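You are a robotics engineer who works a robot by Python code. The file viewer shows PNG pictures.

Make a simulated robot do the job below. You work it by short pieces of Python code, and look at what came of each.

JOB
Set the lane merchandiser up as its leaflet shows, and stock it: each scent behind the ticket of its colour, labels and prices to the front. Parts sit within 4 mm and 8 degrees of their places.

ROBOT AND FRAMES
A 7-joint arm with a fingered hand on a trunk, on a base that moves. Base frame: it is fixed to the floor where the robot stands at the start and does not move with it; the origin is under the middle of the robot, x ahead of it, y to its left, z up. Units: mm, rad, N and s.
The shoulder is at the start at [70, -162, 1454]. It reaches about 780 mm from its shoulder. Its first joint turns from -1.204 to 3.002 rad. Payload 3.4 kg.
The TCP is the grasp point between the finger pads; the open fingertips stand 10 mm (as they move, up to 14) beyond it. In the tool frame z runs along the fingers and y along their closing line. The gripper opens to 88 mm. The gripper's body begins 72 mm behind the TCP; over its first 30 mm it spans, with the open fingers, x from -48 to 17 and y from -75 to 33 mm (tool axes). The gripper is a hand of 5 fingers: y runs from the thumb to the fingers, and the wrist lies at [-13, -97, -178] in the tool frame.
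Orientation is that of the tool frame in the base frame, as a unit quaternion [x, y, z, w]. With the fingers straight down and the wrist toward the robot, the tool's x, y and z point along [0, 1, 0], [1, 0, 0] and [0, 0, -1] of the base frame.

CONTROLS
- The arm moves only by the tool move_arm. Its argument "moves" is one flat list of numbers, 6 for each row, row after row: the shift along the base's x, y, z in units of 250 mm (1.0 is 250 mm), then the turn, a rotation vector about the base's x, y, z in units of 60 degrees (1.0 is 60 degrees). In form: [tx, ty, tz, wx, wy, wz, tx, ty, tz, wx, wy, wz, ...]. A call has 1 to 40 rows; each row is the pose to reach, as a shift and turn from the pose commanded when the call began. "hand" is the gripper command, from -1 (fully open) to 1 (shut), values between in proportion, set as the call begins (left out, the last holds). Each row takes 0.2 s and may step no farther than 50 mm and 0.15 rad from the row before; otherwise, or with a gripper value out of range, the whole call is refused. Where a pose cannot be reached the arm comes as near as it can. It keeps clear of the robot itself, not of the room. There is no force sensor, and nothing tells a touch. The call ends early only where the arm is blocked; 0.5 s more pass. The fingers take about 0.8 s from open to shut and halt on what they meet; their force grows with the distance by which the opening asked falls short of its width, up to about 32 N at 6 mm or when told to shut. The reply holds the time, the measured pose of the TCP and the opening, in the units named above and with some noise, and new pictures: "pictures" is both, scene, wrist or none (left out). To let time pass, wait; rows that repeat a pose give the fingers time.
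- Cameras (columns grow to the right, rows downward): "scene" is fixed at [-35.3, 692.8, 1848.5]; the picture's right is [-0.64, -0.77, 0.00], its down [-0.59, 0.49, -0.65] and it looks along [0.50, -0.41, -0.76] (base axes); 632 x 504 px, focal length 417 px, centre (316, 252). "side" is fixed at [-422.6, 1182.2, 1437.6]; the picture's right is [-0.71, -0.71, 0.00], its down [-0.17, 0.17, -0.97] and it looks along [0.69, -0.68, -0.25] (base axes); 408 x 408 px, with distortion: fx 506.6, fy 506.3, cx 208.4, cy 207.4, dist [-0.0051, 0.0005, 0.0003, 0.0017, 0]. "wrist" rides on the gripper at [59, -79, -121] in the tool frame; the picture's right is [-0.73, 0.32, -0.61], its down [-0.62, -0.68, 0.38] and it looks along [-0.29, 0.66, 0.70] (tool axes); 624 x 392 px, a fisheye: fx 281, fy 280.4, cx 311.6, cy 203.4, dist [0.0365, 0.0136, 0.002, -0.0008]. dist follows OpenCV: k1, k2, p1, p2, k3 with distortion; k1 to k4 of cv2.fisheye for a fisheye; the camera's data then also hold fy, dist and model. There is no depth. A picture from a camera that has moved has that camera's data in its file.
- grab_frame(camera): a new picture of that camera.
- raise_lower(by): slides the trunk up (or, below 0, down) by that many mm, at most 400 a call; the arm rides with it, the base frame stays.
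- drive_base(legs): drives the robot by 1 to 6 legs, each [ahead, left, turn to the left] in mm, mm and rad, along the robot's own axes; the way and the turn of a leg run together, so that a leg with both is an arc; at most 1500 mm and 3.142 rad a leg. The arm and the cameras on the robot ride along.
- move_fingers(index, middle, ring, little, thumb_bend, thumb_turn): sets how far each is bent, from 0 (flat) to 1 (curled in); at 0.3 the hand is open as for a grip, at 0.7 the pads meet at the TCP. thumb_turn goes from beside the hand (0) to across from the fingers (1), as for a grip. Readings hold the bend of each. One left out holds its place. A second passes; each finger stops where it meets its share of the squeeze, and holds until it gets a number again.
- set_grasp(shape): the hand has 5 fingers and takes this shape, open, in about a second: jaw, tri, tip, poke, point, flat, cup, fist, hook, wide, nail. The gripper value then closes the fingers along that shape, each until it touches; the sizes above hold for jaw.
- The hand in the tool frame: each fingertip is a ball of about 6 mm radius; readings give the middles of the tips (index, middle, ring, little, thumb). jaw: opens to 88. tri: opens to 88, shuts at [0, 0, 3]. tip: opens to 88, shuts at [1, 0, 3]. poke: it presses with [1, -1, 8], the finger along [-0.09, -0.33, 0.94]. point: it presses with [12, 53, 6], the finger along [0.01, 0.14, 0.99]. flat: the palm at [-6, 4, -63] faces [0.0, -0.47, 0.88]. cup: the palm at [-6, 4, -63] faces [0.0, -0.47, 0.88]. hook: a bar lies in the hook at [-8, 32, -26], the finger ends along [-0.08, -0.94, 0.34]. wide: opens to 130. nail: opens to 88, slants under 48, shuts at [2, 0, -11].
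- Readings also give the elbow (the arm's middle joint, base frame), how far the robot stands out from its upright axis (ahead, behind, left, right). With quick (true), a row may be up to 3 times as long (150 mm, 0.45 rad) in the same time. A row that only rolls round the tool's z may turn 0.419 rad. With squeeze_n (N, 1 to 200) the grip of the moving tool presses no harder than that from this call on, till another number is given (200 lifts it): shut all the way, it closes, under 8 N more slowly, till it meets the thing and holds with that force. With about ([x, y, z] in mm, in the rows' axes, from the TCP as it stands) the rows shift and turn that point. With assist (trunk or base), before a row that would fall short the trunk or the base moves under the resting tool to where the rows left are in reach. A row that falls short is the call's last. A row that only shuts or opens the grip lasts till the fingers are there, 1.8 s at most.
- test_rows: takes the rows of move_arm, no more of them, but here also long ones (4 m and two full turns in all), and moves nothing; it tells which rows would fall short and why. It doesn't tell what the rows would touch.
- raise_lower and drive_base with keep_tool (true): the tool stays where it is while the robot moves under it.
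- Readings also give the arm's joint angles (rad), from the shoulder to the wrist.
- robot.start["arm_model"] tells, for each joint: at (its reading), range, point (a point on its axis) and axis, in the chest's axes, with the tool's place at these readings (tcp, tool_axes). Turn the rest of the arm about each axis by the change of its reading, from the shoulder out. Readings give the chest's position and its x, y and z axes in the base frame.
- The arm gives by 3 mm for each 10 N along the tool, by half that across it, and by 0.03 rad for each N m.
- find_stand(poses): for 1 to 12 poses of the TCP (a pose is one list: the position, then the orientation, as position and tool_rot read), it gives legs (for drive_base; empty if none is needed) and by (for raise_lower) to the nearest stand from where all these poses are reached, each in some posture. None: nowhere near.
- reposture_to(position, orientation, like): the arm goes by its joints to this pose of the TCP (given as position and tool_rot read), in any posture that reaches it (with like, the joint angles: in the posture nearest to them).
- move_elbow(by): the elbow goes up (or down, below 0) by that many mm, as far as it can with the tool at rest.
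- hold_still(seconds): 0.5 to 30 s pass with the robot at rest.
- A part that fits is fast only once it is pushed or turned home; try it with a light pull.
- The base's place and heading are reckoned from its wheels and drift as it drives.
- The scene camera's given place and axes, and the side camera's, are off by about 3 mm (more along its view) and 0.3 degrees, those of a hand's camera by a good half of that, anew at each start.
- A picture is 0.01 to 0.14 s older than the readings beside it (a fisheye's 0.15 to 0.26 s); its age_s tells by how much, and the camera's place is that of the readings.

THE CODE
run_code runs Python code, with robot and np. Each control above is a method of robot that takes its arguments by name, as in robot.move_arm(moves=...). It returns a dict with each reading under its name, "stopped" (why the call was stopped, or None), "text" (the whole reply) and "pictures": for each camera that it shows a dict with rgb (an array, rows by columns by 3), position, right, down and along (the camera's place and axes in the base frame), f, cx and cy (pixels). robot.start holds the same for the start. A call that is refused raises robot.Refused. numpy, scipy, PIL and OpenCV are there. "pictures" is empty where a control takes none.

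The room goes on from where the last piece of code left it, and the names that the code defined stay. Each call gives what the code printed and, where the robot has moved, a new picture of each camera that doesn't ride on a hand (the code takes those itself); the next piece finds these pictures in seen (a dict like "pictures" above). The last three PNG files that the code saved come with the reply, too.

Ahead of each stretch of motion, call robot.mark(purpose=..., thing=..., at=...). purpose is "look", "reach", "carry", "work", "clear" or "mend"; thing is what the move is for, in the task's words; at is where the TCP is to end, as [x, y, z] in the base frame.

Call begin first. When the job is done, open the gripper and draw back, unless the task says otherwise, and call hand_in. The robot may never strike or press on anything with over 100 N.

Request:
begin()

```text
The code runs in /workdir/runs/start0.
time_s: 0.0
position: [225.2, 152.9, 983.5]
tool_rot: [0.707, 0.707, 0.0, 0.0]
grip_width: 87.7
shape: jaw
bend: [0.3, 0.3, 0.3, 0.3, 0.3, 0.97]
fingertips: [[5.4, 49.3, 1.8], [-8.7, 50.3, 3.4], [-23.1, 50.3, -0.3], [-35.8, 47.6, -15.7], [0.2, -50.4, 0.8]]
joint angles: [-0.209, -0.126, -1.148, 1.679, -0.822, -1.408, 1.115]
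elbow: [16.1, -95.1, 1156.4]
trunk travel left (down, up): [-940.0, 0.0]
robot x, y, heading: [0.4, 2.5, 0.0]
stands out: [290.0, 261.0, 261.0, 261.0]
chest position: [0.4, -0.8, 1454.6]
chest axes: [[1.0, 0.0, 0.0005], [0.0, 1.0, 0.0003], [-0.0005, -0.0003, 1.0]]
at 0 s; pictures: scene, side
```

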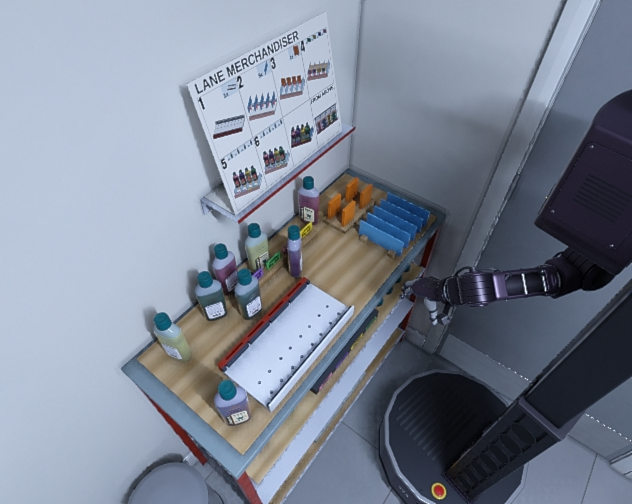

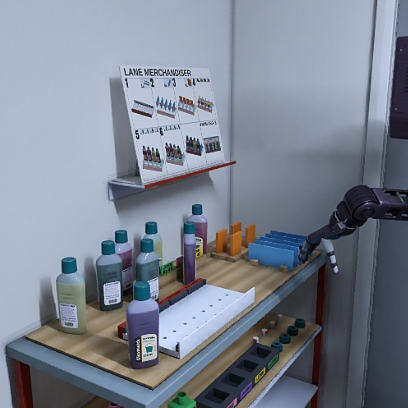

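```python
from PIL import Image
import cv2, json
print(robot.start.keys())
print(robot.start['arm_model'])
def save(name, rgb, crop=None, s=1):
    im=Image.fromarray(np.asarray(rgb).astype(np.uint8))
    if crop: im=im.crop(crop)
    if s!=1: im=im.resize((int(im.width*s),int(im.height*s)),Image.LANCZOS)
    im.save(name)
P=robot.start['pictures']
for k in P: print(k,{a:b for a,b in P[k].items() if a!='rgb'})
r=robot.grab_frame(camera='wrist')
print(r['text'])
w=r['pictures']['wrist']
print({a:b for a,b in w.items() if a!='rgb'})
save('w.png',w['rgb'],s=2)
save('a.png',P['scene']['rgb'],(170,0,370,230),5)
save('b.png',P['scene']['rgb'],(110,160,460,480),4)
```

```text
dict_keys(['stopped', 'text', 'time_s', 'position', 'tool_rot', 'grip_width', 'shape', 'bend', 'fingertips', 'joint angles', 'elbow', 'trunk travel left (down, up)', 'robot x, y, heading', 'stands out', 'chest position', 'chest axes', 'pictures', 'arm_model'])
{'at': [-0.20979, -0.12619, -1.14912, 1.67953, -0.82153, -1.40831, 1.11509], 'range': [[-1.15192, 2.96706], [-0.40143, 2.56563], [-2.56563, 2.56563], [0.03491, 2.51327], [-2.86234, 2.86234], [-1.41372, 1.41372], [-3.00197, 3.00197]], 'point': [[70.8, -94.6, 0.0], [70.8, -161.2, 0.0], [51.6, -149.5, -89.9], [18.9, -96.6, -299.0], [51.5, -16.2, -315.4], [130.3, 141.1, -292.0], [163.4, 141.1, -336.0]], 'axis': [[0.0, -1.0, 0.0003], [-0.978, 0.0001, 0.2087], [-0.2071, 0.1255, -0.9702], [0.8815, -0.4061, -0.2407], [0.4442, 0.8862, 0.1317], [0.7174, -0.4399, 0.5402], [0.6014, -0.0002, -0.7989]], 'slides': [False, False, False, False, False, False, False], 'tcp': [227.1, 153.7, -469.9], 'tool_axes': [[-0.0001, 1.0, -0.0004], [1.0, 0.0001, -0.0005], [-0.0005, -0.0004, -1.0]]}
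scene {'position': array([ -35.3,  692.8, 1848.5]), 'right': array([-0.6398, -0.7686,  0.    ]), 'down': array([-0.5872,  0.4888, -0.6452]), 'along': array([ 0.4959, -0.4128, -0.764 ]), 'f': 417.3, 'cx': 316.0, 'cy': 252.0, 'age_s': 0.059}
wrist {'position': array([ 146.8,  211.4, 1106. ]), 'right': array([ 0.322 , -0.7257,  0.608 ]), 'down': array([-0.6806, -0.6239, -0.3843]), 'along': array([ 0.6581, -0.29  , -0.6947]), 'f': 281.0, 'cx': 311.6, 'cy': 203.4, 'fy': 280.4, 'dist': array([ 0.0365,  0.0136,  0.002 , -0.0008]), 'model': 'fisheye', 'age_s': 0.193}
side {'position': array([-422.6, 1182.2, 1437.6]), 'right': array([-0.7051, -0.7091,  0.    ]), 'down': array([-0.1744,  0.1734, -0.9693]), 'along': array([ 0.6873, -0.6835, -0.2459]), 'f': 506.6, 'cx': 208.4, 'cy': 207.4, 'fy': 506.3, 'dist': array([-0.0051,  0.0005,  0.0003,  0.0017,  0.    ]), 'model': 'radial', 'age_s': 0.069}
taken
{'position': array([ 146.8,  211.4, 1106. ]), 'right': array([ 0.322 , -0.7257,  0.608 ]), 'down': array([-0.6806, -0.6239, -0.3843]), 'along': array([ 0.6581, -0.29  , -0.6947]), 'f': 281.0, 'cx': 311.6, 'cy': 203.4, 'fy': 280.4, 'dist': array([ 0.0365,  0.0136,  0.002 , -0.0008]), 'model': 'fisheye', 'age_s': 0.193}
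at 0 s; pictures: w.png, a.png, b.png
```

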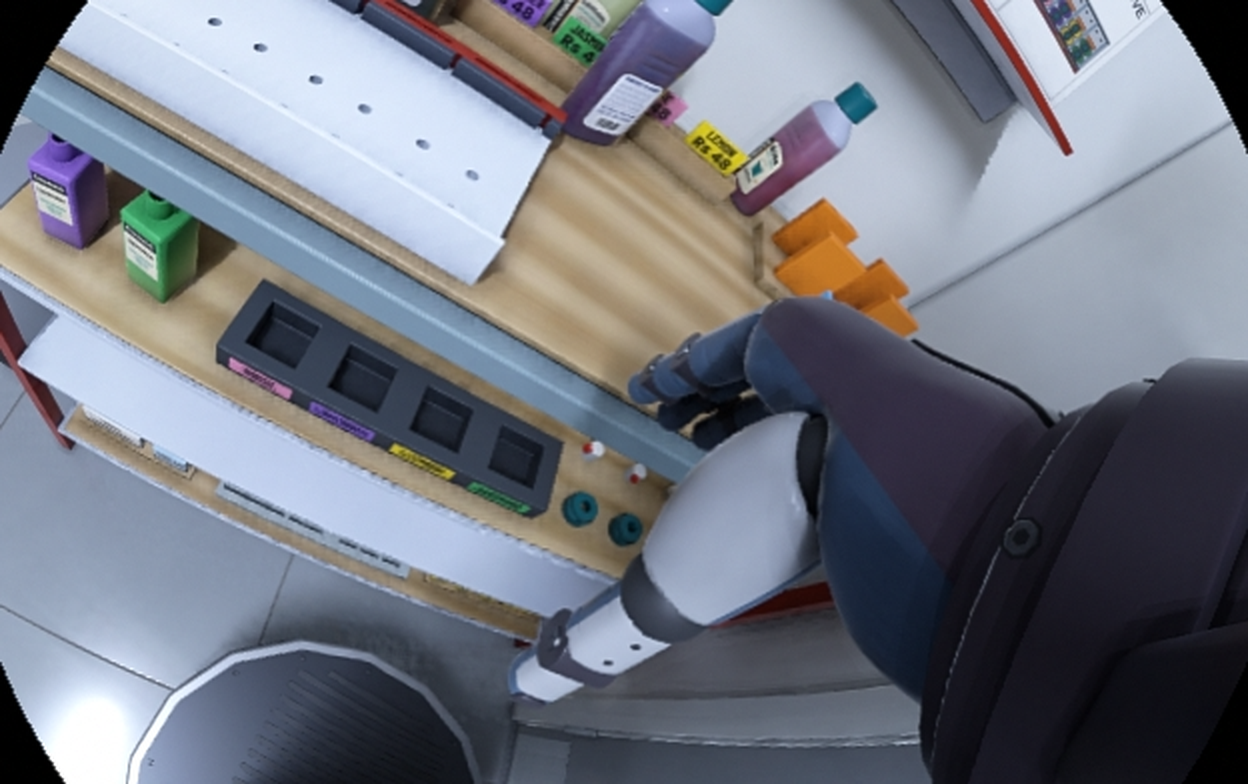

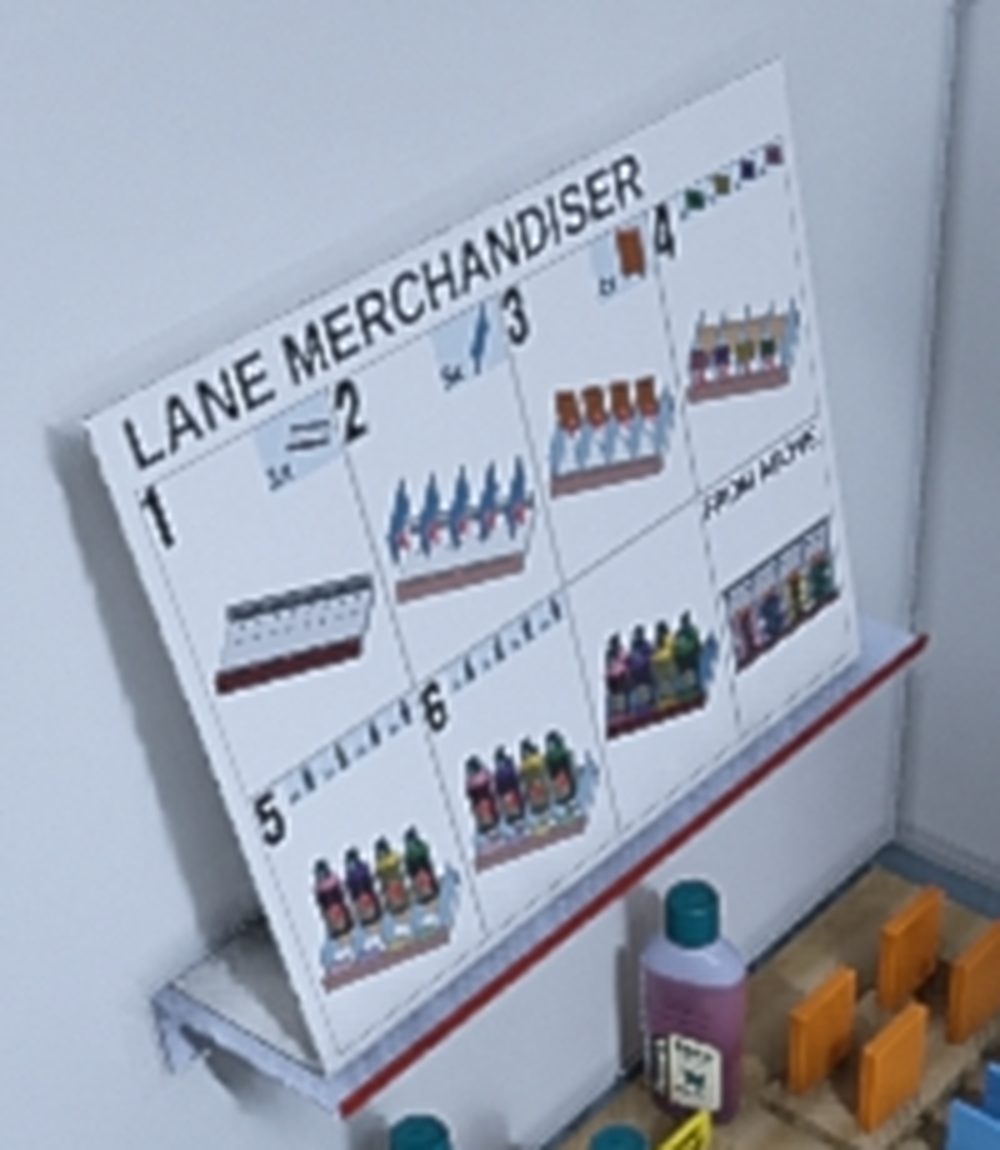

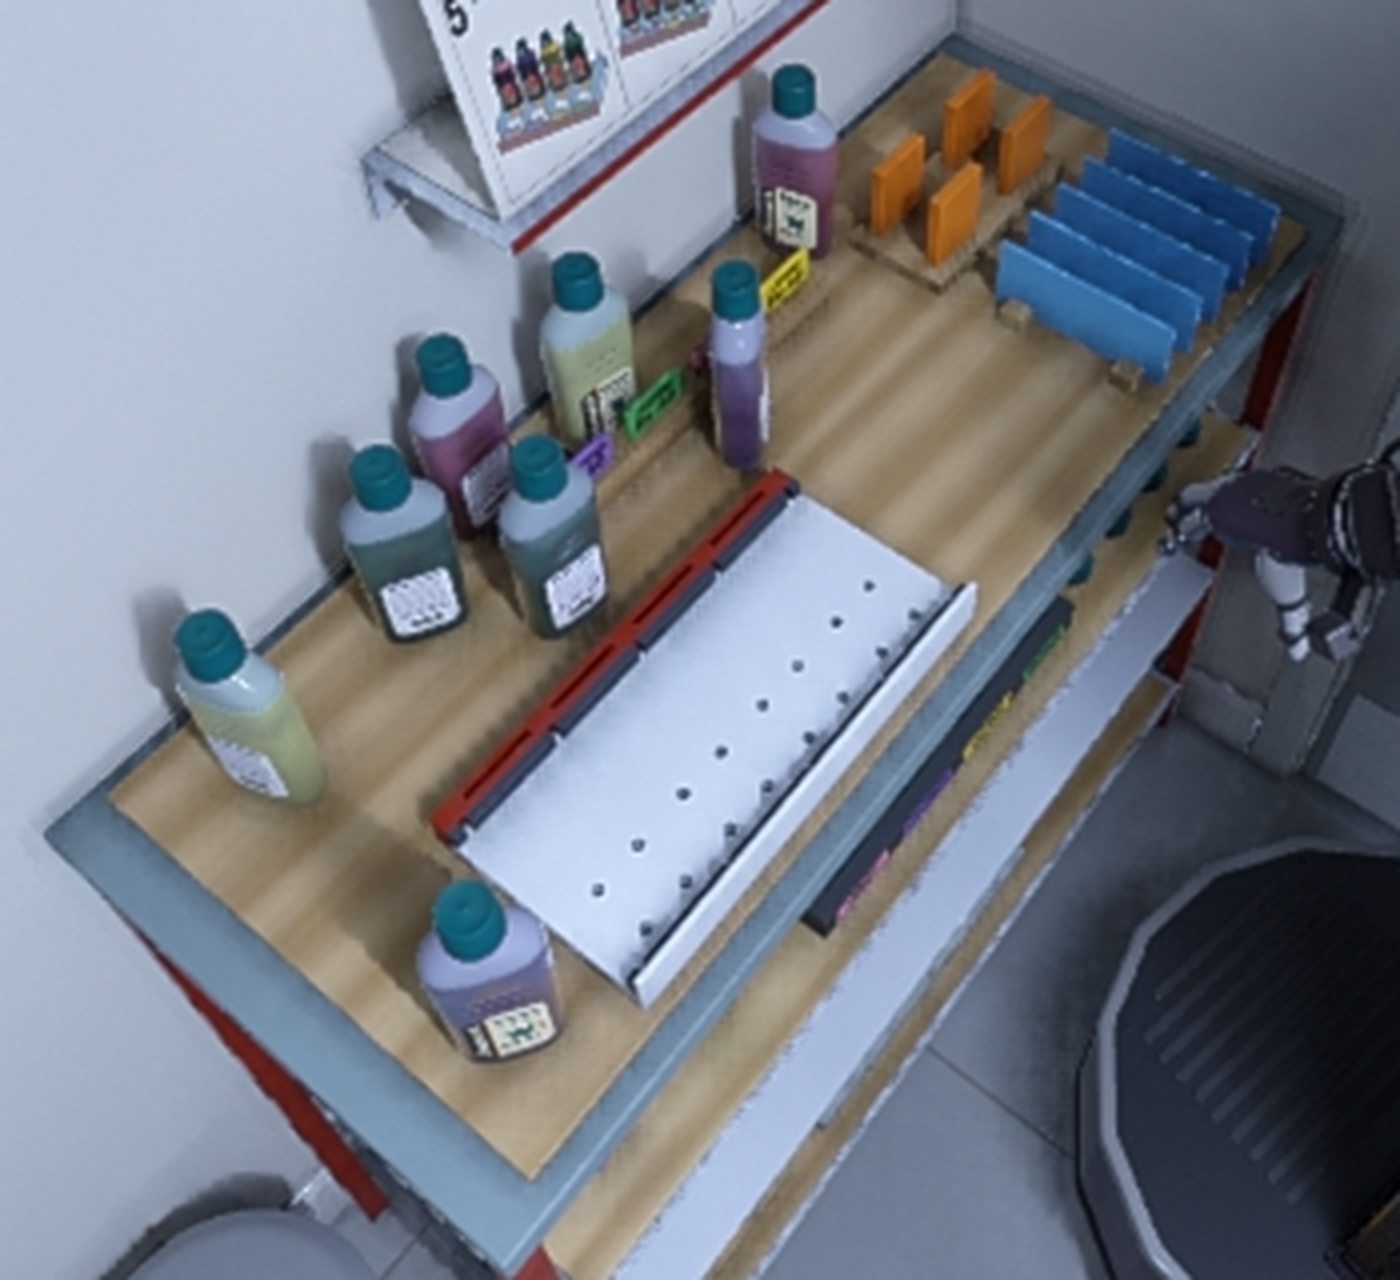

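```python
def avg(cam,n=8):
    fs=[robot.grab_frame(camera=cam)['pictures'][cam] for _ in range(n)]
    d=dict(fs[-1]); d['rgb']=np.mean([f['rgb'].astype(float) for f in fs],0)
    for k in ('position','right','down','along'): d[k]=np.mean([f[k] for f in fs],0)
    return d
S0=avg('scene',10); D0=avg('side',10); W0=avg('wrist',6)
save('a.png',D0['rgb'],(105,55,245,200),8)
save('b.png',D0['rgb'],(0,190,340,408),4.5)
save('c.png',S0['rgb'],(280,160,460,290),8)
```

```text
at 0 s; pictures: a.png, b.png, c.png
```

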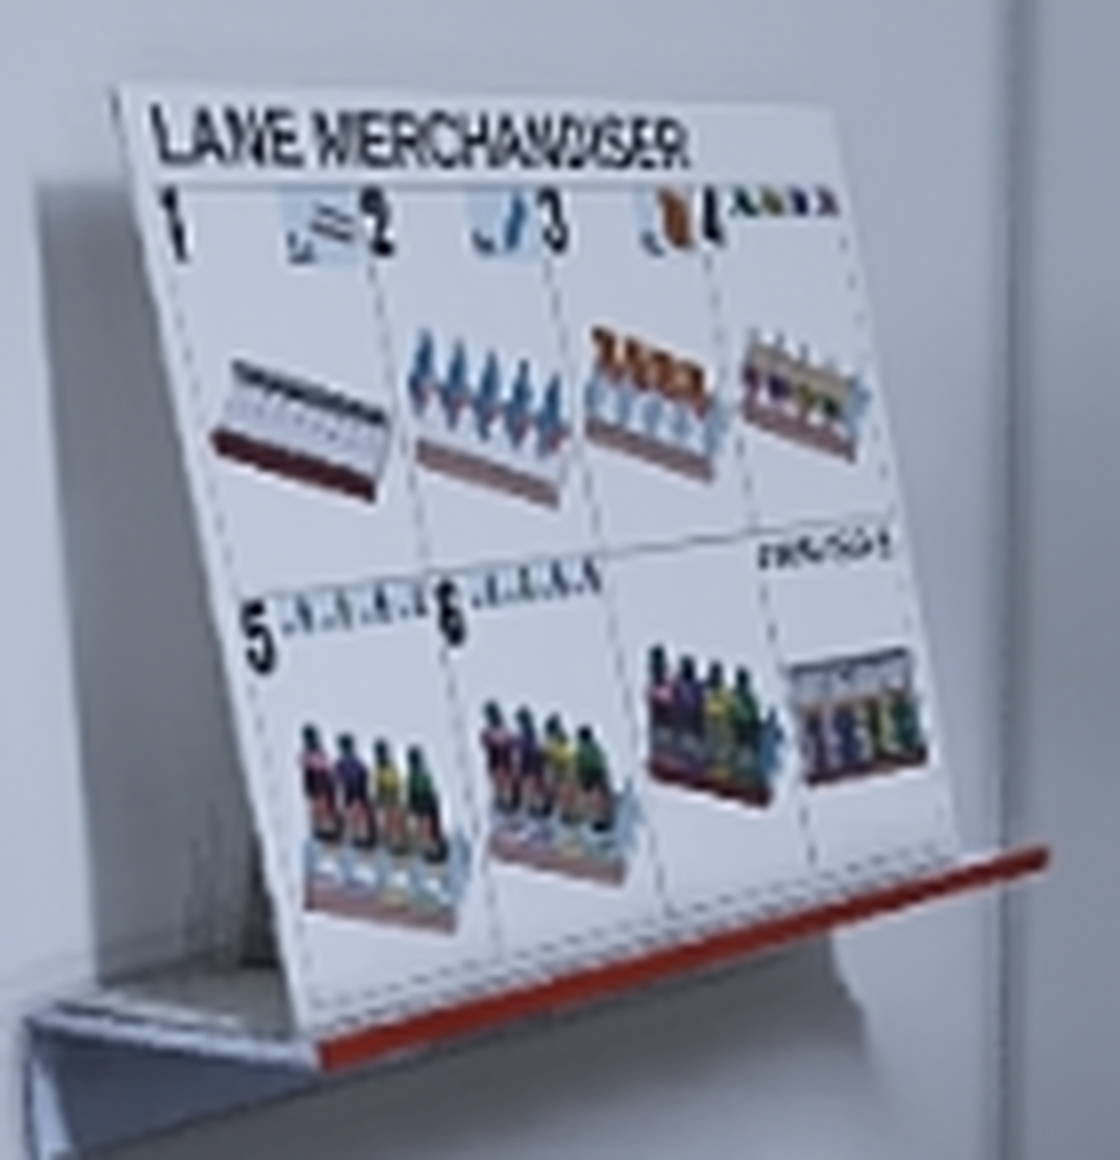

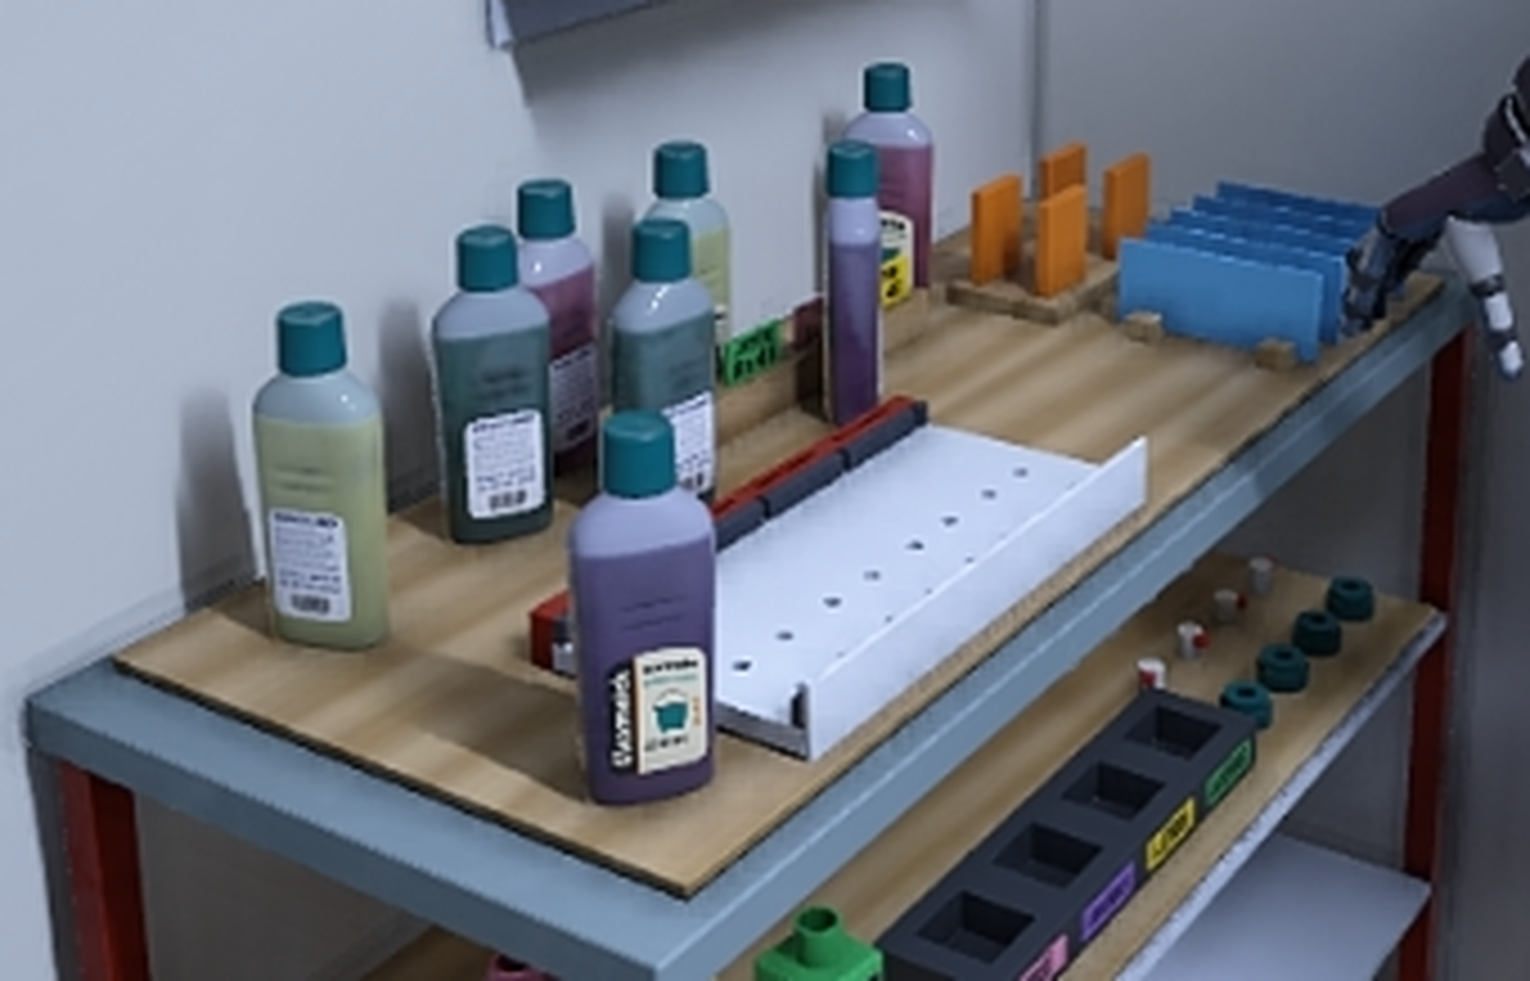

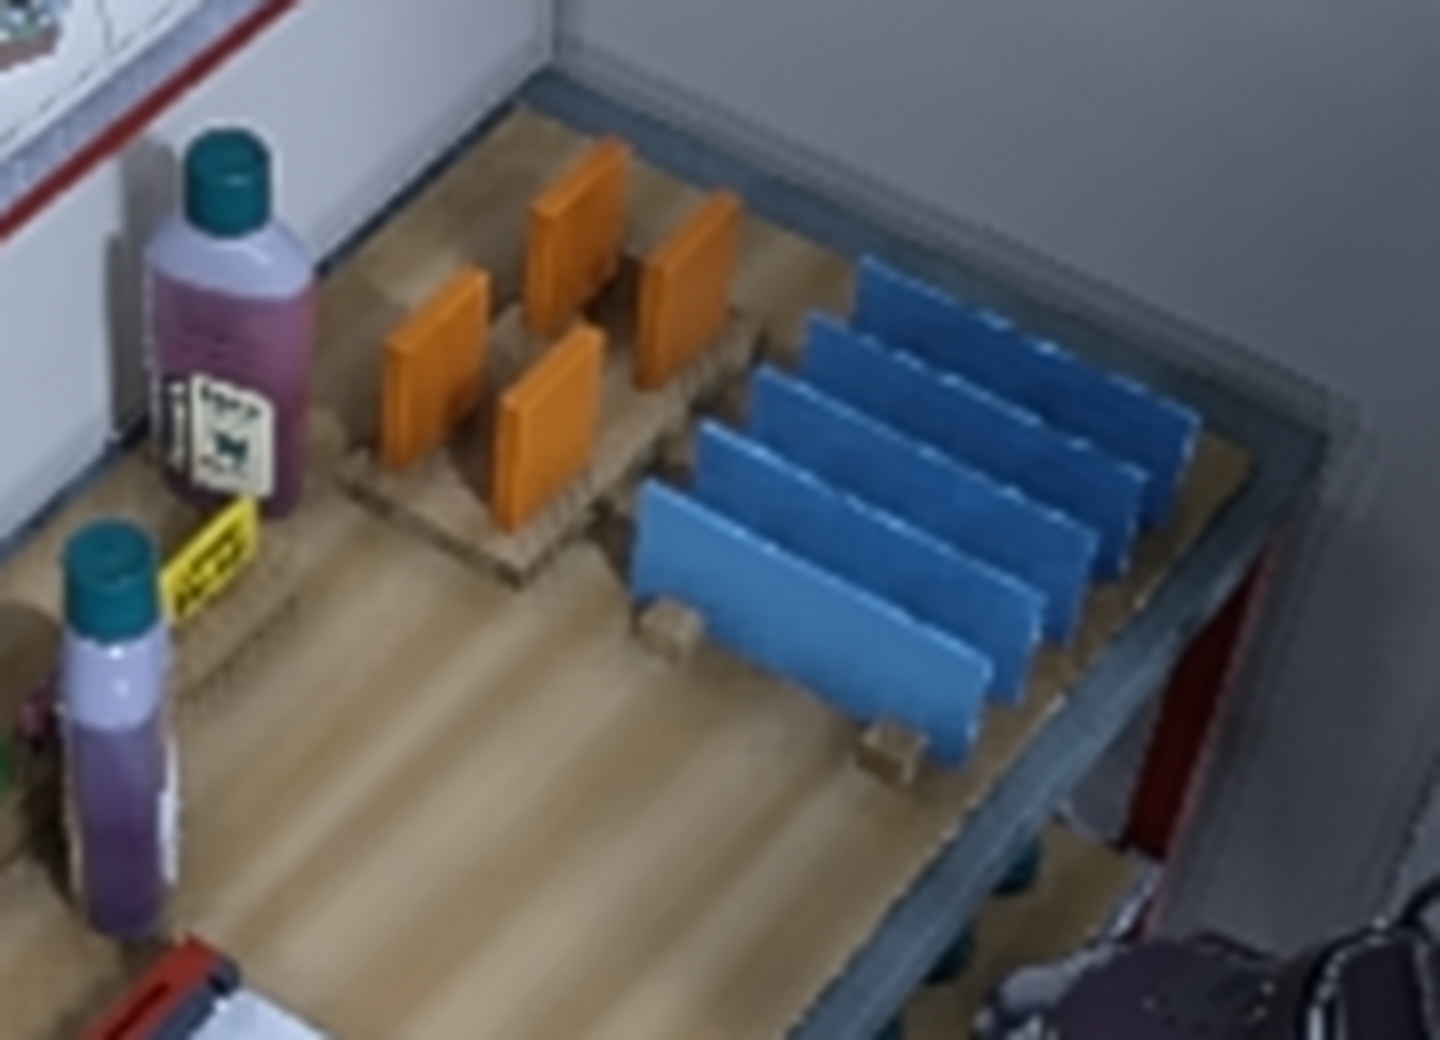

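```python
from scipy.spatial.transform import Rotation as Rot
from scipy.optimize import least_squares
np.set_printoptions(precision=2,suppress=True,linewidth=160)
def camR(c):
    M=np.array([c['right'],c['down'],c['along']],float)
    u,s,vt=np.linalg.svd(M); return u@vt
def proj(c,X):
    X=np.asarray(X,float); sh=X.shape
    p=(X.reshape(-1,3)-c['position'])@camR(c).T
    m=c.get('model'); fy=c.get('fy',c['f'])
    if m=='fisheye':
        r=np.hypot(p[:,0],p[:,1]); th=np.arctan2(r,p[:,2]); k=c['dist']
        td=th*(1+k[0]*th**2+k[1]*th**4+k[2]*th**6+k[3]*th**8)
        x=p[:,0]/np.maximum(r,1e-9)*td; y=p[:,1]/np.maximum(r,1e-9)*td
    else:
        x=p[:,0]/p[:,2]; y=p[:,1]/p[:,2]
        if m=='radial':
            k1,k2,p1,p2,k3=c['dist']; r2=x*x+y*y; q=1+k1*r2+k2*r2**2+k3*r2**3
            x,y=x*q+2*p1*x*y+p2*(r2+2*x*x), y*q+p1*(r2+2*y*y)+2*p2*x*y
    return np.stack([c['f']*x+c['cx'],fy*y+c['cy']],-1).reshape(sh[:-1]+(2,))
def ray(c,uv):
    fy=c.get('fy',c['f']); x=(uv[0]-c['cx'])/c['f']; y=(uv[1]-c['cy'])/fy
    m=c.get('model')
    if m=='fisheye':
        td=np.hypot(x,y); th=td; k=c['dist']
        for _ in range(20): th=td/(1+k[0]*th**2+k[1]*th**4+k[2]*th**6+k[3]*th**8)
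        d=np.array([x/max(td,1e-9)*np.sin(th),y/max(td,1e-9)*np.sin(th),np.cos(th)])
    else:
        if m=='radial':
            K=np.array([[c['f'],0,c['cx']],[0,fy,c['cy']],[0,0,1]])
            x,y=cv2.undistortPoints(np.array([[uv]],float),K,np.array(c['dist']))[0,0]
        d=np.array([x,y,1.])
    d=camR(c).T@d; return d/np.linalg.norm(d)
def onz(c,uv,z):
    d=ray(c,uv); return c['position']+d*(z-c['position'][2])/d[2]
def onpl(c,uv,p0,n):
    d=ray(c,uv); n=np.array(n,float); return c['position']+d*((np.array(p0)-c['position'])@n)/(d@n)
def tri(*obs):
    A=np.zeros((3,3)); b=np.zeros(3)
    for c,uv in obs:
        d=ray(c,uv); M=np.eye(3)-np.outer(d,d); A+=M; b+=M@c['position']
    X=np.linalg.solve(A,b)
    X=least_squares(lambda X:np.concatenate([proj(c,X)-uv for c,uv in obs]),X).x
    return X,np.array([np.linalg.norm(proj(c,X)-uv) for c,uv in obs])
def U(u,v,x0,y0,s): return np.array([x0+(u+.5)/s-.5,y0+(v+.5)/s-.5])
sc=lambda u,v:U(u,v,110,160,4); sd=lambda u,v:U(u,v,0,190,4.5); wr=lambda u,v:U(u,v,0,0,2)
print('hole r',tri((S0,sc(869,585)),(D0,sd(1020,471)),(W0,wr(472,174))))
print('hole 2',tri((S0,sc(836,622)),(D0,sd(989,494)),(W0,wr(423,144))))
print('hole 3',tri((S0,sc(797,665)),(D0,sd(950,520)),(W0,wr(364,108))))
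print('hole 4',tri((S0,sc(762,705)),(D0,sd(915,545)),(W0,wr(316,79))))
print('hole 5',tri((S0,sc(721,751)),(D0,sd(872,575)),(W0,wr(260,47))))
print('hole 6',tri((S0,sc(683,793)),(D0,sd(833,602)),(W0,wr(215,21))))
print('hole 7',tri((S0,sc(637,845)),(D0,sd(785,636))))
print('hole 8',tri((S0,sc(598,889)),(D0,sd(741,665))))
print('board corner near left',tri((S0,sc(533,1177)),(D0,sd(688,890))))
print('board corner far left',tri((S0,sc(108,795)),(D0,sd(113,657))))
caps={'purpleA':((468,908),(638,425)),'yellowA':((208,634),(310,312)),'greenA':((378,466),(486,236)),'greenB':((537,455),(661,226)),'pinkA':((442,352),(545,188)),'yellowB':((576,270),(680,150)),'purpleB':((736,276),(852,149)),'pinkB':((793,77),(886,70))}
for k,(a,b) in caps.items(): print(k,tri((S0,sc(*a)),(D0,sd(*b))))
s2=lambda u,v:U(u,v,170,0,5); d2=lambda u,v:U(u,v,105,55,8)
LF=[]
for a,b in [((85,420),(115,88)),((778,58),(832,105)),((860,655),(960,858)),((335,1075),(303,1040))]:
    X=tri((S0,s2(*a)),(D0,d2(*b))); print('leaf',X); LF.append(X[0])
print('shelf',tri((S0,s2(342,1108)),(D0,d2(322,1055))),tri((S0,s2(927,638)),(D0,d2(1048,853))))
s3=lambda u,v:U(u,v,280,160,8)
print('div1',tri((S0,s3(645,482)),(D0,sd(1122,240))),tri((S0,s3(990,660)),(D0,sd(1322,273))))
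print('div5',tri((S0,s3(865,258)),(D0,sd(1220,183))))
print('push',tri((S0,s3(510,400)),(D0,sd(1043,203))),tri((S0,s3(595,330)),(D0,sd(1080,186))))
```

```text
hole r (array([421.77, 274.69, 885.66]), array([0.76, 0.57, 0.52]))
hole 2 (array([414.23, 309.36, 884.66]), array([0.54, 0.48, 0.45]))
hole 3 (array([404.38, 350.73, 885.09]), array([0.89, 0.64, 0.68]))
hole 4 (array([396.91, 385.69, 884.64]), array([0.58, 0.5 , 0.5 ]))
hole 5 (array([387.26, 426.57, 884.67]), array([0.93, 0.51, 0.66]))
hole 6 (array([379.69, 461.74, 884.55]), array([0.87, 0.42, 0.62]))
hole 7 (array([372.07, 502.47, 884.31]), array([0.22, 0.2 ]))
hole 8 (array([364.77, 536.92, 884.19]), array([0.03, 0.03]))
board corner near left (array([260.91, 654.48, 863.66]), array([0.14, 0.12]))
board corner far left (array([623.12, 737.95, 865.35]), array([0.3 , 0.28]))
purpleA (array([ 331.81,  618.25, 1044.52]), array([0.22, 0.23]))
yellowA (array([ 559.65,  646.68, 1044.79]), array([0.85, 0.89]))
greenA (array([ 601.41,  514.71, 1044.69]), array([0.63, 0.66]))
greenB (array([ 546.15,  436.65, 1045.61]), array([0.42, 0.44]))
pinkA (array([ 655.28,  437.3 , 1044.14]), array([0.54, 0.57]))
yellowB (array([ 659.7 ,  331.75, 1045.28]), array([0.63, 0.67]))
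purpleB (array([ 587.37,  253.12, 1044.94]), array([0.48, 0.51]))
pinkB (array([ 720.54,   96.81, 1044.9 ]), array([0.5 , 0.55]))
leaf (array([ 665.51,  413.84, 1469.93]), array([0.45, 0.65]))
leaf (array([ 754.13,    9.25, 1472.12]), array([0.39, 0.54]))
leaf (array([ 698.34,   -9.3 , 1175.77]), array([0.5 , 0.58]))
leaf (array([ 607.58,  396.37, 1172.29]), array([0.55, 0.63]))
shelf (array([ 587.72,  404.92, 1171.73]), array([0.33, 0.38])) (array([ 688.02,  -51.14, 1174.34]), array([0.49, 0.57]))
div1 (array([572.07,  11.06, 932.68]), array([0.13, 0.13])) (array([422.5 , -19.16, 937.5 ]), array([0.11, 0.11]))
div5 (array([ 607.34, -145.4 ,  933.75]), array([0.36, 0.38]))
push (array([623.37,  36.79, 954.21]), array([0.34, 0.36])) (array([632.47, -14.79, 953.75]), array([0.71, 0.75]))
at 0 s; pictures: none, as the robot has not moved
```

```python
A=np.radians(12.4)
RB=Rot.from_euler('z',A).as_matrix()
toB=lambda X:np.asarray(X,float)@RB
frB=lambda X:np.asarray(X,float)@RB.T
for n,uv,z in [('far right bench',s3(548,68),860),('near right bench',s3(1325,435),860),('near left bench',sc(510,1270),860),('far left bench',sc(46,833),860),('board fr',s3(522,105),865),('board nr',s3(1255,460),865),
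  ('wall/floor a',(405,340),0),('wall floor b',(440,357),0),('door',(560,432),0),('door2',(630,470),0)]:
    print(n,toB(onz(S0,uv,z)))
for k,(a,b) in caps.items(): print(k,toB(tri((S0,sc(*a)),(D0,sd(*b)))[0]))
print(toB(LF))
print('shelf',toB([587.72,404.92,1171.73]),toB([688.02,-51.14,1174.34]))
print('div',toB([572.07,11.06,932.68]),toB([422.5,-19.16,937.5]),toB([607.34,-145.4,933.75]))
print('push',toB([623.37,36.79,954.21]),toB([632.47,-14.79,953.75]))
for n,a,b in [('yel tick top r',sc(808,250),wr(752,160)),('yel tick top l',sc(760,288),wr(702,121)),('green top l',sc(624,405),wr(572,14)),('tray corner br top',sc(972,584),wr(475,283))]:
    X=tri((S0,a),(W0,b)); print(n,toB(X[0]),X[1])
AM=robot.start['arm_model']
q0=np.array(AM['at']); JP=np.array(AM['point']); JA=np.array(AM['axis']); JA/=np.linalg.norm(JA,axis=1)[:,None]; QR=np.array(AM['range'])
T0p=np.array(AM['tcp']); T0R=np.array(AM['tool_axes']).T
def rod(a,t):
    K=np.array([[0,-a[2],a[1]],[a[2],0,-a[0]],[-a[1],a[0],0]]); return np.eye(3)+np.sin(t)*K+(1-np.cos(t))*K@K
def fk(q):
    R=np.eye(3); t=np.zeros(3); pts=[]; axs=[]
    for i in range(7):
        pts.append(R@JP[i]+t); axs.append(R@JA[i])
        Ri=rod(JA[i],q[i]-q0[i]); t=R@(JP[i]-Ri@JP[i])+t; R=R@Ri
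    return R@T0p+t,R@T0R,np.array(pts),np.array(axs)
p,R,pts,axs=fk(np.zeros(7)); print(p,R,pts,axs,sep='\n')
print('j7 axis tool',T0R.T@JA[6],'j7 pt',T0R.T@(JP[6]-T0p),'wrist',T0R.T@(JP[5]-T0p))
```

```text
far right bench [ 783.29 -372.74  860.  ]
near right bench [ 386.08 -373.51  860.  ]
near left bench [374.03 623.63 860.  ]
far left bench [779.23 625.86 860.  ]
board fr [ 773.95 -338.09  865.  ]
board nr [ 400.95 -336.92  865.  ]
wall/floor a [ 378.01 -369.7     0.  ]
wall floor b [ 200.25 -393.38    0.  ]
door [-361.48 -393.89    0.  ]
door2 [-630.17 -416.8     0.  ]
purpleA [ 456.83  532.58 1044.52]
yellowA [ 685.46  511.42 1044.79]
greenA [ 697.91  373.55 1044.69]
greenB [ 627.17  309.19 1045.61]
pinkA [ 733.9   286.39 1044.14]
yellowB [ 715.55  182.35 1045.28]
purpleB [ 628.02  121.08 1044.94]
pinkB [ 724.52  -60.18 1044.9 ]
[[ 738.85  261.27 1469.93]
 [ 738.52 -152.91 1472.12]
 [ 680.05 -159.04 1175.77]
 [ 678.53  256.66 1172.29]]
shelf [ 660.96  269.27 1171.73] [ 660.99 -197.69 1174.34]
div [ 561.1  -112.04  932.68] [ 408.53 -109.44  937.5 ] [ 561.95 -272.43  933.75]
push [616.73 -97.93 954.21] [ 614.54 -150.26  953.75]
yel tick top r [674.61 -16.99 929.68] [0.47 0.28]
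yel tick top l [679.5   40.37 925.21] [1.45 0.87]
green top l [680.36 189.81 928.37] [1.87 1.11]
tray corner br top [411.14 140.64 870.41] [6.32 2.65]
[  40.78 -148.78 -770.35]
[[-0.   0.8 -0.6]
 [ 1.  -0.  -0. ]
 [-0.  -0.6 -0.8]]
[[  70.8   -94.6     0.  ]
 [  70.8  -161.2     0.  ]
 [  70.75 -161.16  -92.67]
 [  99.1  -161.26 -308.97]
 [  70.56 -161.33 -392.53]
 [  70.52 -161.37 -570.01]
 [  70.49 -161.36 -625.07]]
[[ 0. -1.  0.]
 [-1.  0.  0.]
 [-0. -0. -1.]
 [-0. -1.  0.]
 [-0. -0. -1.]
 [ 0. -1.  0.]
 [-0. -0. -1.]]
j7 axis tool [0.  0.6 0.8] j7 pt [ -12.65  -63.77 -133.86] wrist [ -12.66  -96.89 -177.85]
at 0 s; pictures: none, as the robot has not moved
```

```python
SH=np.array([70.8,-161.2,0.]); WT=np.array([-12.66,-96.89,-177.85])
def ik(p,R,seed,w=0.02):
    # p,R in chest axes
    def f(q):
        a,b,_,_=fk(q)
        return np.concatenate([(a-p)/100,Rot.from_matrix(b@R.T).as_rotvec()*2,w*(q-seed)*0.1])
    s=least_squares(f,np.clip(seed,QR[:,0]+1e-3,QR[:,1]-1e-3),bounds=(QR[:,0],QR[:,1]),max_nfev=80)
    return s.x,np.linalg.norm(s.fun[:3])*100,np.linalg.norm(s.fun[3:6])/2
# analytic IK by elbow swivel
Z=fk(np.zeros(7)); L1=np.hypot(309,28.4); L2=np.hypot(261,28.5); EO=np.arctan2(28.4,309)+np.arctan2(28.5,261)
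def Ry(t): return rod(np.array([0,-1.,0]),t)
def Rx(t): return rod(np.array([-1.,0,0]),t)
def Rz(t): return rod(np.array([0,0,-1.]),t)
def aik(p,R,n=72):
    W=p+R@WT; d=W-SH; D=np.linalg.norm(d)
    c=(D*D-L1*L1-L2*L2)/(2*L1*L2)
    if abs(c)>1: return []
    q4=np.arccos(c)+EO
    e0=np.array([28.4,0,-309.]); w0=e0+Ry(q4)@np.array([-28.5,0,-261.])
    a=w0/np.linalg.norm(w0); b=d/D
    ax=np.cross(a,b); R0=rod(ax/max(np.linalg.norm(ax),1e-9),np.arctan2(np.linalg.norm(ax),a@b))
    out=[]
    for ps in np.linspace(0,2*np.pi,n,endpoint=False):
        Rs=rod(b,ps)@R0
        e=Rot.from_matrix(Rs).as_euler('YXZ'); 
        for q1,q2,q3 in ((-e[0],-e[1],-e[2]),(-e[0]+np.pi,np.pi+e[1],-e[2]+np.pi)):
            Rw=(Rs@Ry(q4)).T@R@Z[1].T
            g=Rot.from_matrix(Rw).as_euler('ZYZ')
            for q5,q6,q7 in ((-g[0],-g[1],-g[2]),(-g[0]+np.pi,g[1],-g[2]+np.pi)):
                q=np.array([q1,q2,q3,q4,q5,q6,q7]); q=(q+np.pi)%(2*np.pi)-np.pi
                m=np.minimum(q-QR[:,0],QR[:,1]-q).min()
                if m>0: out.append((m,q,SH+Rs@e0))
    return out
import warnings; warnings.filterwarnings('ignore')
o=aik(T0p,T0R); print(len(o)); 
for m,q,e in o[:60:6]: print(m,q,e,np.linalg.norm(fk(q)[0]-T0p))
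RD=np.array([[0,1,0],[1,0,0],[0,0,-1.]])  # columns tool x,y,z
def TR(yaw=0,pitch=0,roll=0):
    """tool attitude in bench axes. yaw: heading of tool y (0 = toward the wall); pitch>0: fingers tip toward tool +y; roll: about tool y (tips toward tool +x)"""
    return Rot.from_euler('z',yaw,degrees=True).as_matrix()@RD@Rot.from_euler('x',-pitch,degrees=True).as_matrix()@Rot.from_euler('y',roll,degrees=True).as_matrix()
print(TR(0,30),TR(0,0,30))
CP=np.array([59,-79,-121.]); 
R_=Rot.from_quat(robot.start['tool_rot']).as_matrix()
CR=camR(W0)@R_; print(CR, R_.T@(W0['position']-robot.start['position']))
```

```text
16
0.0168831295406362 [-0.22 -0.13 -1.14  1.68 -0.83 -1.4   1.1 ] [  15.73  -95.05 -298.13] 0.11032942592204797
0.17980085216024566 [-0.38 -0.22 -0.97  1.68 -0.96 -1.23  0.97] [ -24.4   -70.76 -281.15] 0.08995795992926857
0.06922219229000653 [-0.53 -0.33 -0.82  1.68 -1.06 -1.06  0.85] [ -55.71  -40.76 -256.47] 0.07782454037814851
[[ 0.    0.87  0.5 ]
 [ 1.    0.    0.  ]
 [ 0.    0.5  -0.87]] [[ 0.    1.    0.  ]
 [ 0.87  0.    0.5 ]
 [ 0.5   0.   -0.87]]
[[-0.73  0.32 -0.61]
 [-0.62 -0.68  0.38]
 [-0.29  0.66  0.69]] [  58.5  -78.4 -122.5]
at 0 s; pictures: none, as the robot has not moved
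```

```python
CP=np.array([58.9,-78.8,-121.4])
def wcam(p,R):
    d={k:W0[k] for k in ('f','cx','cy','fy','dist','model')}
    M=CR@R.T; d.update(position=p+R@CP,right=M[0],down=M[1],along=M[2]); return d
chest=np.array([0.4,-0.8,1454.6])
LFa=np.array(LF)
res=[]
for yaw in range(-30,61,15):
  for pitch in range(10,71,10):
    for roll in range(-45,46,15):
      R=RB@TR(yaw,pitch,roll)
      for cu,cv,cz in [(440,60,1330),(440,100,1300),(440,20,1300),(420,60,1360)]:
        p=frB([cu,cv,cz])-R@CP
        uv=proj(wcam(p,R),LFa)
        if uv[:,1].min()<5 or uv[:,0].min()<20 or uv[:,1].max()>385: continue
        c=proj(wcam(p,R),LFa.mean(0))
        # hand region
        bad=sum(1 for a in np.vstack([uv,(uv+np.roll(uv,1,0))/2]) if a[0]>310 and a[1]>150 and a[0]+a[1]>510)
        o=aik(p-chest,R,24)
        if not o: continue
        m=max(x[0] for x in o)
        res.append((bad,-m,yaw,pitch,roll,(cu,cv,cz),toB(p).round(),c.round(),uv.round().tolist()))
res.sort(key=lambda r:(r[0],r[1]))
for r in res[:14]: print(r)
```

```text
(2, np.float64(-0.6628292431310316), -15, 40, 45, (440, 20, 1300), array([ 589.,   26., 1253.]), array([295., 146.]), [[156.0, 22.0], [486.0, 58.0], [476.0, 322.0], [97.0, 262.0]])
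(2, np.float64(-0.6596126657024839), -15, 50, 45, (440, 20, 1300), array([ 595.,   24., 1278.]), array([289., 191.]), [[163.0, 58.0], [478.0, 110.0], [466.0, 372.0], [81.0, 289.0]])
(2, np.float64(-0.596288812182423), 0, 40, 30, (440, 60, 1330), array([ 587.,   70., 1278.]), array([357., 184.]), [[232.0, 16.0], [555.0, 127.0], [482.0, 380.0], [133.0, 250.0]])
(2, np.float64(-0.4991590291193045), -15, 40, 45, (420, 60, 1360), array([ 569.,   66., 1313.]), array([327., 211.]), [[179.0, 69.0], [502.0, 115.0], [480.0, 358.0], [137.0, 311.0]])
(2, np.float64(-0.47336741172338925), -30, 50, 45, (440, 60, 1330), array([ 591.,   24., 1308.]), array([251., 216.]), [[110.0, 54.0], [431.0, 133.0], [417.0, 374.0], [29.0, 324.0]])
(2, np.float64(-0.4063439597962155), -15, 50, 30, (440, 100, 1300), array([ 591.,   70., 1274.]), array([321., 189.]), [[196.0, 14.0], [488.0, 144.0], [443.0, 371.0], [72.0, 262.0]])
(2, np.float64(-0.3953883961194449), -30, 40, 45, (440, 60, 1330), array([ 585.,   27., 1283.]), array([259., 173.]), [[102.0, 25.0], [438.0, 82.0], [428.0, 324.0], [52.0, 301.0]])
(2, np.float64(-0.37838969740856193), -30, 40, 45, (420, 60, 1360), array([ 565.,   27., 1313.]), array([255., 201.]), [[103.0, 55.0], [427.0, 106.0], [413.0, 336.0], [66.0, 317.0]])
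(2, np.float64(-0.36948693553058165), -30, 50, 45, (440, 100, 1300), array([ 591.,   64., 1278.]), array([298., 193.]), [[148.0, 37.0], [455.0, 123.0], [450.0, 350.0], [62.0, 307.0]])
(2, np.float64(-0.32488446305918606), -15, 40, 30, (420, 60, 1360), array([ 564.,   31., 1308.]), array([278., 186.]), [[157.0, 15.0], [466.0, 127.0], [403.0, 352.0], [72.0, 259.0]])
(2, np.float64(-0.2718983569092366), -30, 30, 45, (420, 60, 1360), array([ 556.,   32., 1289.]), array([262., 158.]), [[94.0, 26.0], [432.0, 55.0], [424.0, 286.0], [86.0, 290.0]])
(3, np.float64(-0.672591690813058), 0, 40, 45, (440, 20, 1300), array([ 582.,   64., 1253.]), array([368., 157.]), [[229.0, 38.0], [561.0, 61.0], [547.0, 348.0], [171.0, 262.0]])
(3, np.float64(-0.6203541686253597), 15, 40, 45, (440, 20, 1300), array([ 566.,  100., 1253.]), array([442., 168.]), [[299.0, 50.0], [643.0, 59.0], [622.0, 383.0], [241.0, 266.0]])
(3, np.float64(-0.6122331633956466), 0, 30, 45, (420, 60, 1360), array([ 552.,  104., 1289.]), array([408., 174.]), [[251.0, 38.0], [593.0, 73.0], [554.0, 338.0], [219.0, 270.0]])
at 0 s; pictures: none, as the robot has not moved
```

```python
hm=np.zeros((392,624),np.uint8)
cv2.fillPoly(hm,[np.array([[312,192],[345,165],[390,146],[450,162],[525,205],[580,178],[624,178],[624,392],[460,392],[410,295],[330,325],[265,355],[252,338],[310,280],[330,245],[350,228]])],1)
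hm=cv2.dilate(hm,np.ones((15,15),np.uint8))
def lp(a,b): return (LFa[0]*(1-a)+LFa[1]*a)*(1-b)+(LFa[3]*(1-a)+LFa[2]*a)*b
G=np.array([lp(a,b) for a in np.linspace(0.04,.98,8) for b in (0.15,0.4,0.6,0.9)])
def vis(c,X):
    uv=proj(c,X); ok=(uv[:,0]>2)&(uv[:,0]<621)&(uv[:,1]>2)&(uv[:,1]<389)&(np.hypot(uv[:,0]-311.6,uv[:,1]-203.4)<335)
    i=np.clip(uv.round().astype(int),0,[623,391]); return ok&(hm[i[:,1],i[:,0]]==0)
res=[]
for yaw in range(-60,31,15):
  for pitch in range(0,61,10):
    for roll in range(-30,61,15):
      R=RB@TR(yaw,pitch,roll)
      for cu,cv,cz in [(450,0,1300),(450,-40,1300),(450,40,1300),(470,-20,1270),(450,0,1260)]:
        p=frB([cu,cv,cz])-R@CP
        v=vis(wcam(p,R),G)
        if v.sum()<31: continue
        o=aik(p-chest,R,24)
        if not o: continue
        m=max(x[0] for x in o)
        res.append((-v.sum(),round(-m,2),yaw,pitch,roll,(cu,cv,cz),toB(p).round(),proj(wcam(p,R),LFa).round().tolist()))
res.sort(key=lambda r:(r[0],r[1]))
for r in res[:20]: print(r)
```

```text
at 0 s; pictures: none, as the robot has not moved
```

```python
res=[]
for yaw in range(-75,31,15):
  for pitch in range(0,71,10):
    for roll in range(-30,61,15):
      R=RB@TR(yaw,pitch,roll)
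      for cu,cv,cz in [(420,0,1300),(420,-60,1300),(420,60,1300),(450,-40,1270),(420,0,1250),(420,0,1350),(390,0,1300),(440,-80,1320)]:
        p=frB([cu,cv,cz])-R@CP
        v=vis(wcam(p,R),G)
        if v.sum()<27 or not v[-8:].all(): continue
        o=aik(p-chest,R,24)
        if not o: continue
        m=max(x[0] for x in o)
        res.append((-v.sum(),round(-m,2),yaw,pitch,roll,(cu,cv,cz),toB(p).round(),proj(wcam(p,R),LFa).round().tolist()))
res.sort(key=lambda r:(r[0],r[1]))
for r in res[:20]: print(r)
```

```text
(np.int64(-28), np.float64(-0.53), 0, 70, 0, (420, -60, 1300), array([ 561., -119., 1333.]), [[96.0, -10.0], [318.0, 178.0], [193.0, 406.0], [-113.0, 136.0]])
(np.int64(-28), np.float64(-0.53), 15, 70, -15, (420, -60, 1300), array([ 561., -114., 1339.]), [[119.0, -7.0], [324.0, 195.0], [181.0, 413.0], [-98.0, 114.0]])
(np.int64(-28), np.float64(-0.42), -45, 40, 45, (390, 0, 1300), array([ 522.,  -69., 1253.]), [[4.0, -2.0], [312.0, 50.0], [304.0, 273.0], [-51.0, 260.0]])
(np.int64(-27), np.float64(-0.35), -45, 30, 45, (390, 0, 1300), array([ 515.,  -62., 1229.]), [[-17.0, -17.0], [310.0, 1.0], [314.0, 227.0], [-32.0, 252.0]])
(np.int64(-27), np.float64(-0.35), -15, 70, 0, (420, 60, 1300), array([ 541.,  -33., 1333.]), [[110.0, -31.0], [318.0, 197.0], [223.0, 400.0], [-139.0, 156.0]])
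(np.int64(-27), np.float64(-0.23), -45, 30, 45, (420, 0, 1350), array([ 545.,  -62., 1279.]), [[-38.0, 17.0], [317.0, 29.0], [321.0, 273.0], [-31.0, 307.0]])
at 0 s; pictures: none, as the robot has not moved
```

```python
def feas(stand,pB,RBt,n=36,full=False):
    """stand: (u,v,heading deg rel. bench, chest z)"""
    Rh=Rot.from_euler('z',stand[2],degrees=True).as_matrix(); c=np.array([stand[0],stand[1],stand[3]])
    o=aik(Rh.T@(np.array(pB,float)-c),Rh.T@RBt,n)
    o=[(m,q,Rh@e+c) for m,q,e in o]
    o=[x for x in o if x[2][1]>-385+75 and x[2][2]>1120]
    if full: return o
    return max([x[0] for x in o]) if o else -1
KP={'dpick1':([485,-112,918],TR(-90,0,20)),'dpick5':([485,-272,918],TR(-90,0,20)),'dpl1':([500,157,935],TR(-90,0,20)),'dpl3':([500,312,935],TR(-90,0,20)),'dpl5':([500,467,935],TR(-90,0,20)),
'dpl5b':([500,467,935],TR(90,0,-20)),'dpick1b':([485,-112,918],TR(90,0,-20)),'ppick':([680,-225,940],TR(0,10)),'ppl':([471,429,950],TR(0,10)),'tpick':([677,10,920],TR(0,0)),'tpick2':([677,260,920],TR(0,0)),'tpl1':([585,195,925],TR(180,0)),'tpl4':([585,429,925],TR(180,0)),
'yA':([685,511,1030],TR(30,0)),'pB':([724,-60,1030],TR(0,40))}
print(list(KP))
for st in [(0,0,-12.4,1350),(60,200,0,1350),(60,250,0,1300),(60,300,0,1300),(60,300,0,1400),(60,350,0,1300),(60,400,0,1300),(80,250,30,1300),(80,300,30,1350),(80,300,-20,1300)]:
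    print(st,[round(float(feas(st,*KP[k])),2) for k in KP])
```

```text
['dpick1', 'dpick5', 'dpl1', 'dpl3', 'dpl5', 'dpl5b', 'dpick1b', 'ppick', 'ppl', 'tpick', 'tpick2', 'tpl1', 'tpl4', 'yA', 'pB']
(0, 0, -12.4, 1350) [0.04, 0.12, -1.0, -1.0, -1.0, -1.0, 0.1, -1.0, -1.0, -1.0, -1.0, -1.0, -1.0, -1.0, 0.25]
(60, 200, 0, 1350) [0.04, 0.32, 0.04, -1.0, -1.0, 0.2, 0.81, 0.51, -1.0, 0.77, 0.33, -1.0, -1.0, -1.0, 1.05]
(60, 250, 0, 1300) [0.11, 0.43, -1.0, -1.0, -1.0, 0.41, 0.65, 0.33, 0.0, 0.76, 0.55, -1.0, -1.0, -1.0, 1.07]
(60, 300, 0, 1300) [0.21, 0.56, 0.02, 0.04, -1.0, 0.57, 0.5, -1.0, 0.04, 0.86, 0.56, -1.0, -1.0, -1.0, 1.21]
(60, 300, 0, 1400) [0.21, 0.7, -1.0, 0.04, -1.0, 0.49, 0.4, -1.0, 0.09, 0.6, 0.54, -1.0, -1.0, -1.0, 0.8]
(60, 350, 0, 1300) [0.29, 0.71, -1.0, 0.06, -1.0, 0.7, 0.29, -1.0, 0.05, 0.87, 0.63, -1.0, -1.0, 0.24, 1.03]
(60, 400, 0, 1300) [0.4, 0.78, -1.0, 0.0, -1.0, 0.69, -1.0, -1.0, 0.04, 0.75, 0.64, -1.0, -1.0, 0.44, 0.77]
(80, 250, 30, 1300) [0.39, 0.49, -1.0, 0.04, -1.0, 0.59, 0.54, 0.79, -1.0, 0.86, 0.39, 0.11, -1.0, 0.53, 0.56]
(80, 300, 30, 1350) [0.47, 0.53, -1.0, -1.0, 0.03, 0.6, 0.31, -1.0, -1.0, 1.11, 0.55, 0.11, -1.0, 0.62, 0.81]
(80, 300, -20, 1300) [0.17, 0.53, 0.05, -1.0, -1.0, 0.19, 0.45, -1.0, -1.0, 0.7, 0.24, -1.0, -1.0, -1.0, 0.93]
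at 0 s; pictures: none, as the robot has not moved
```

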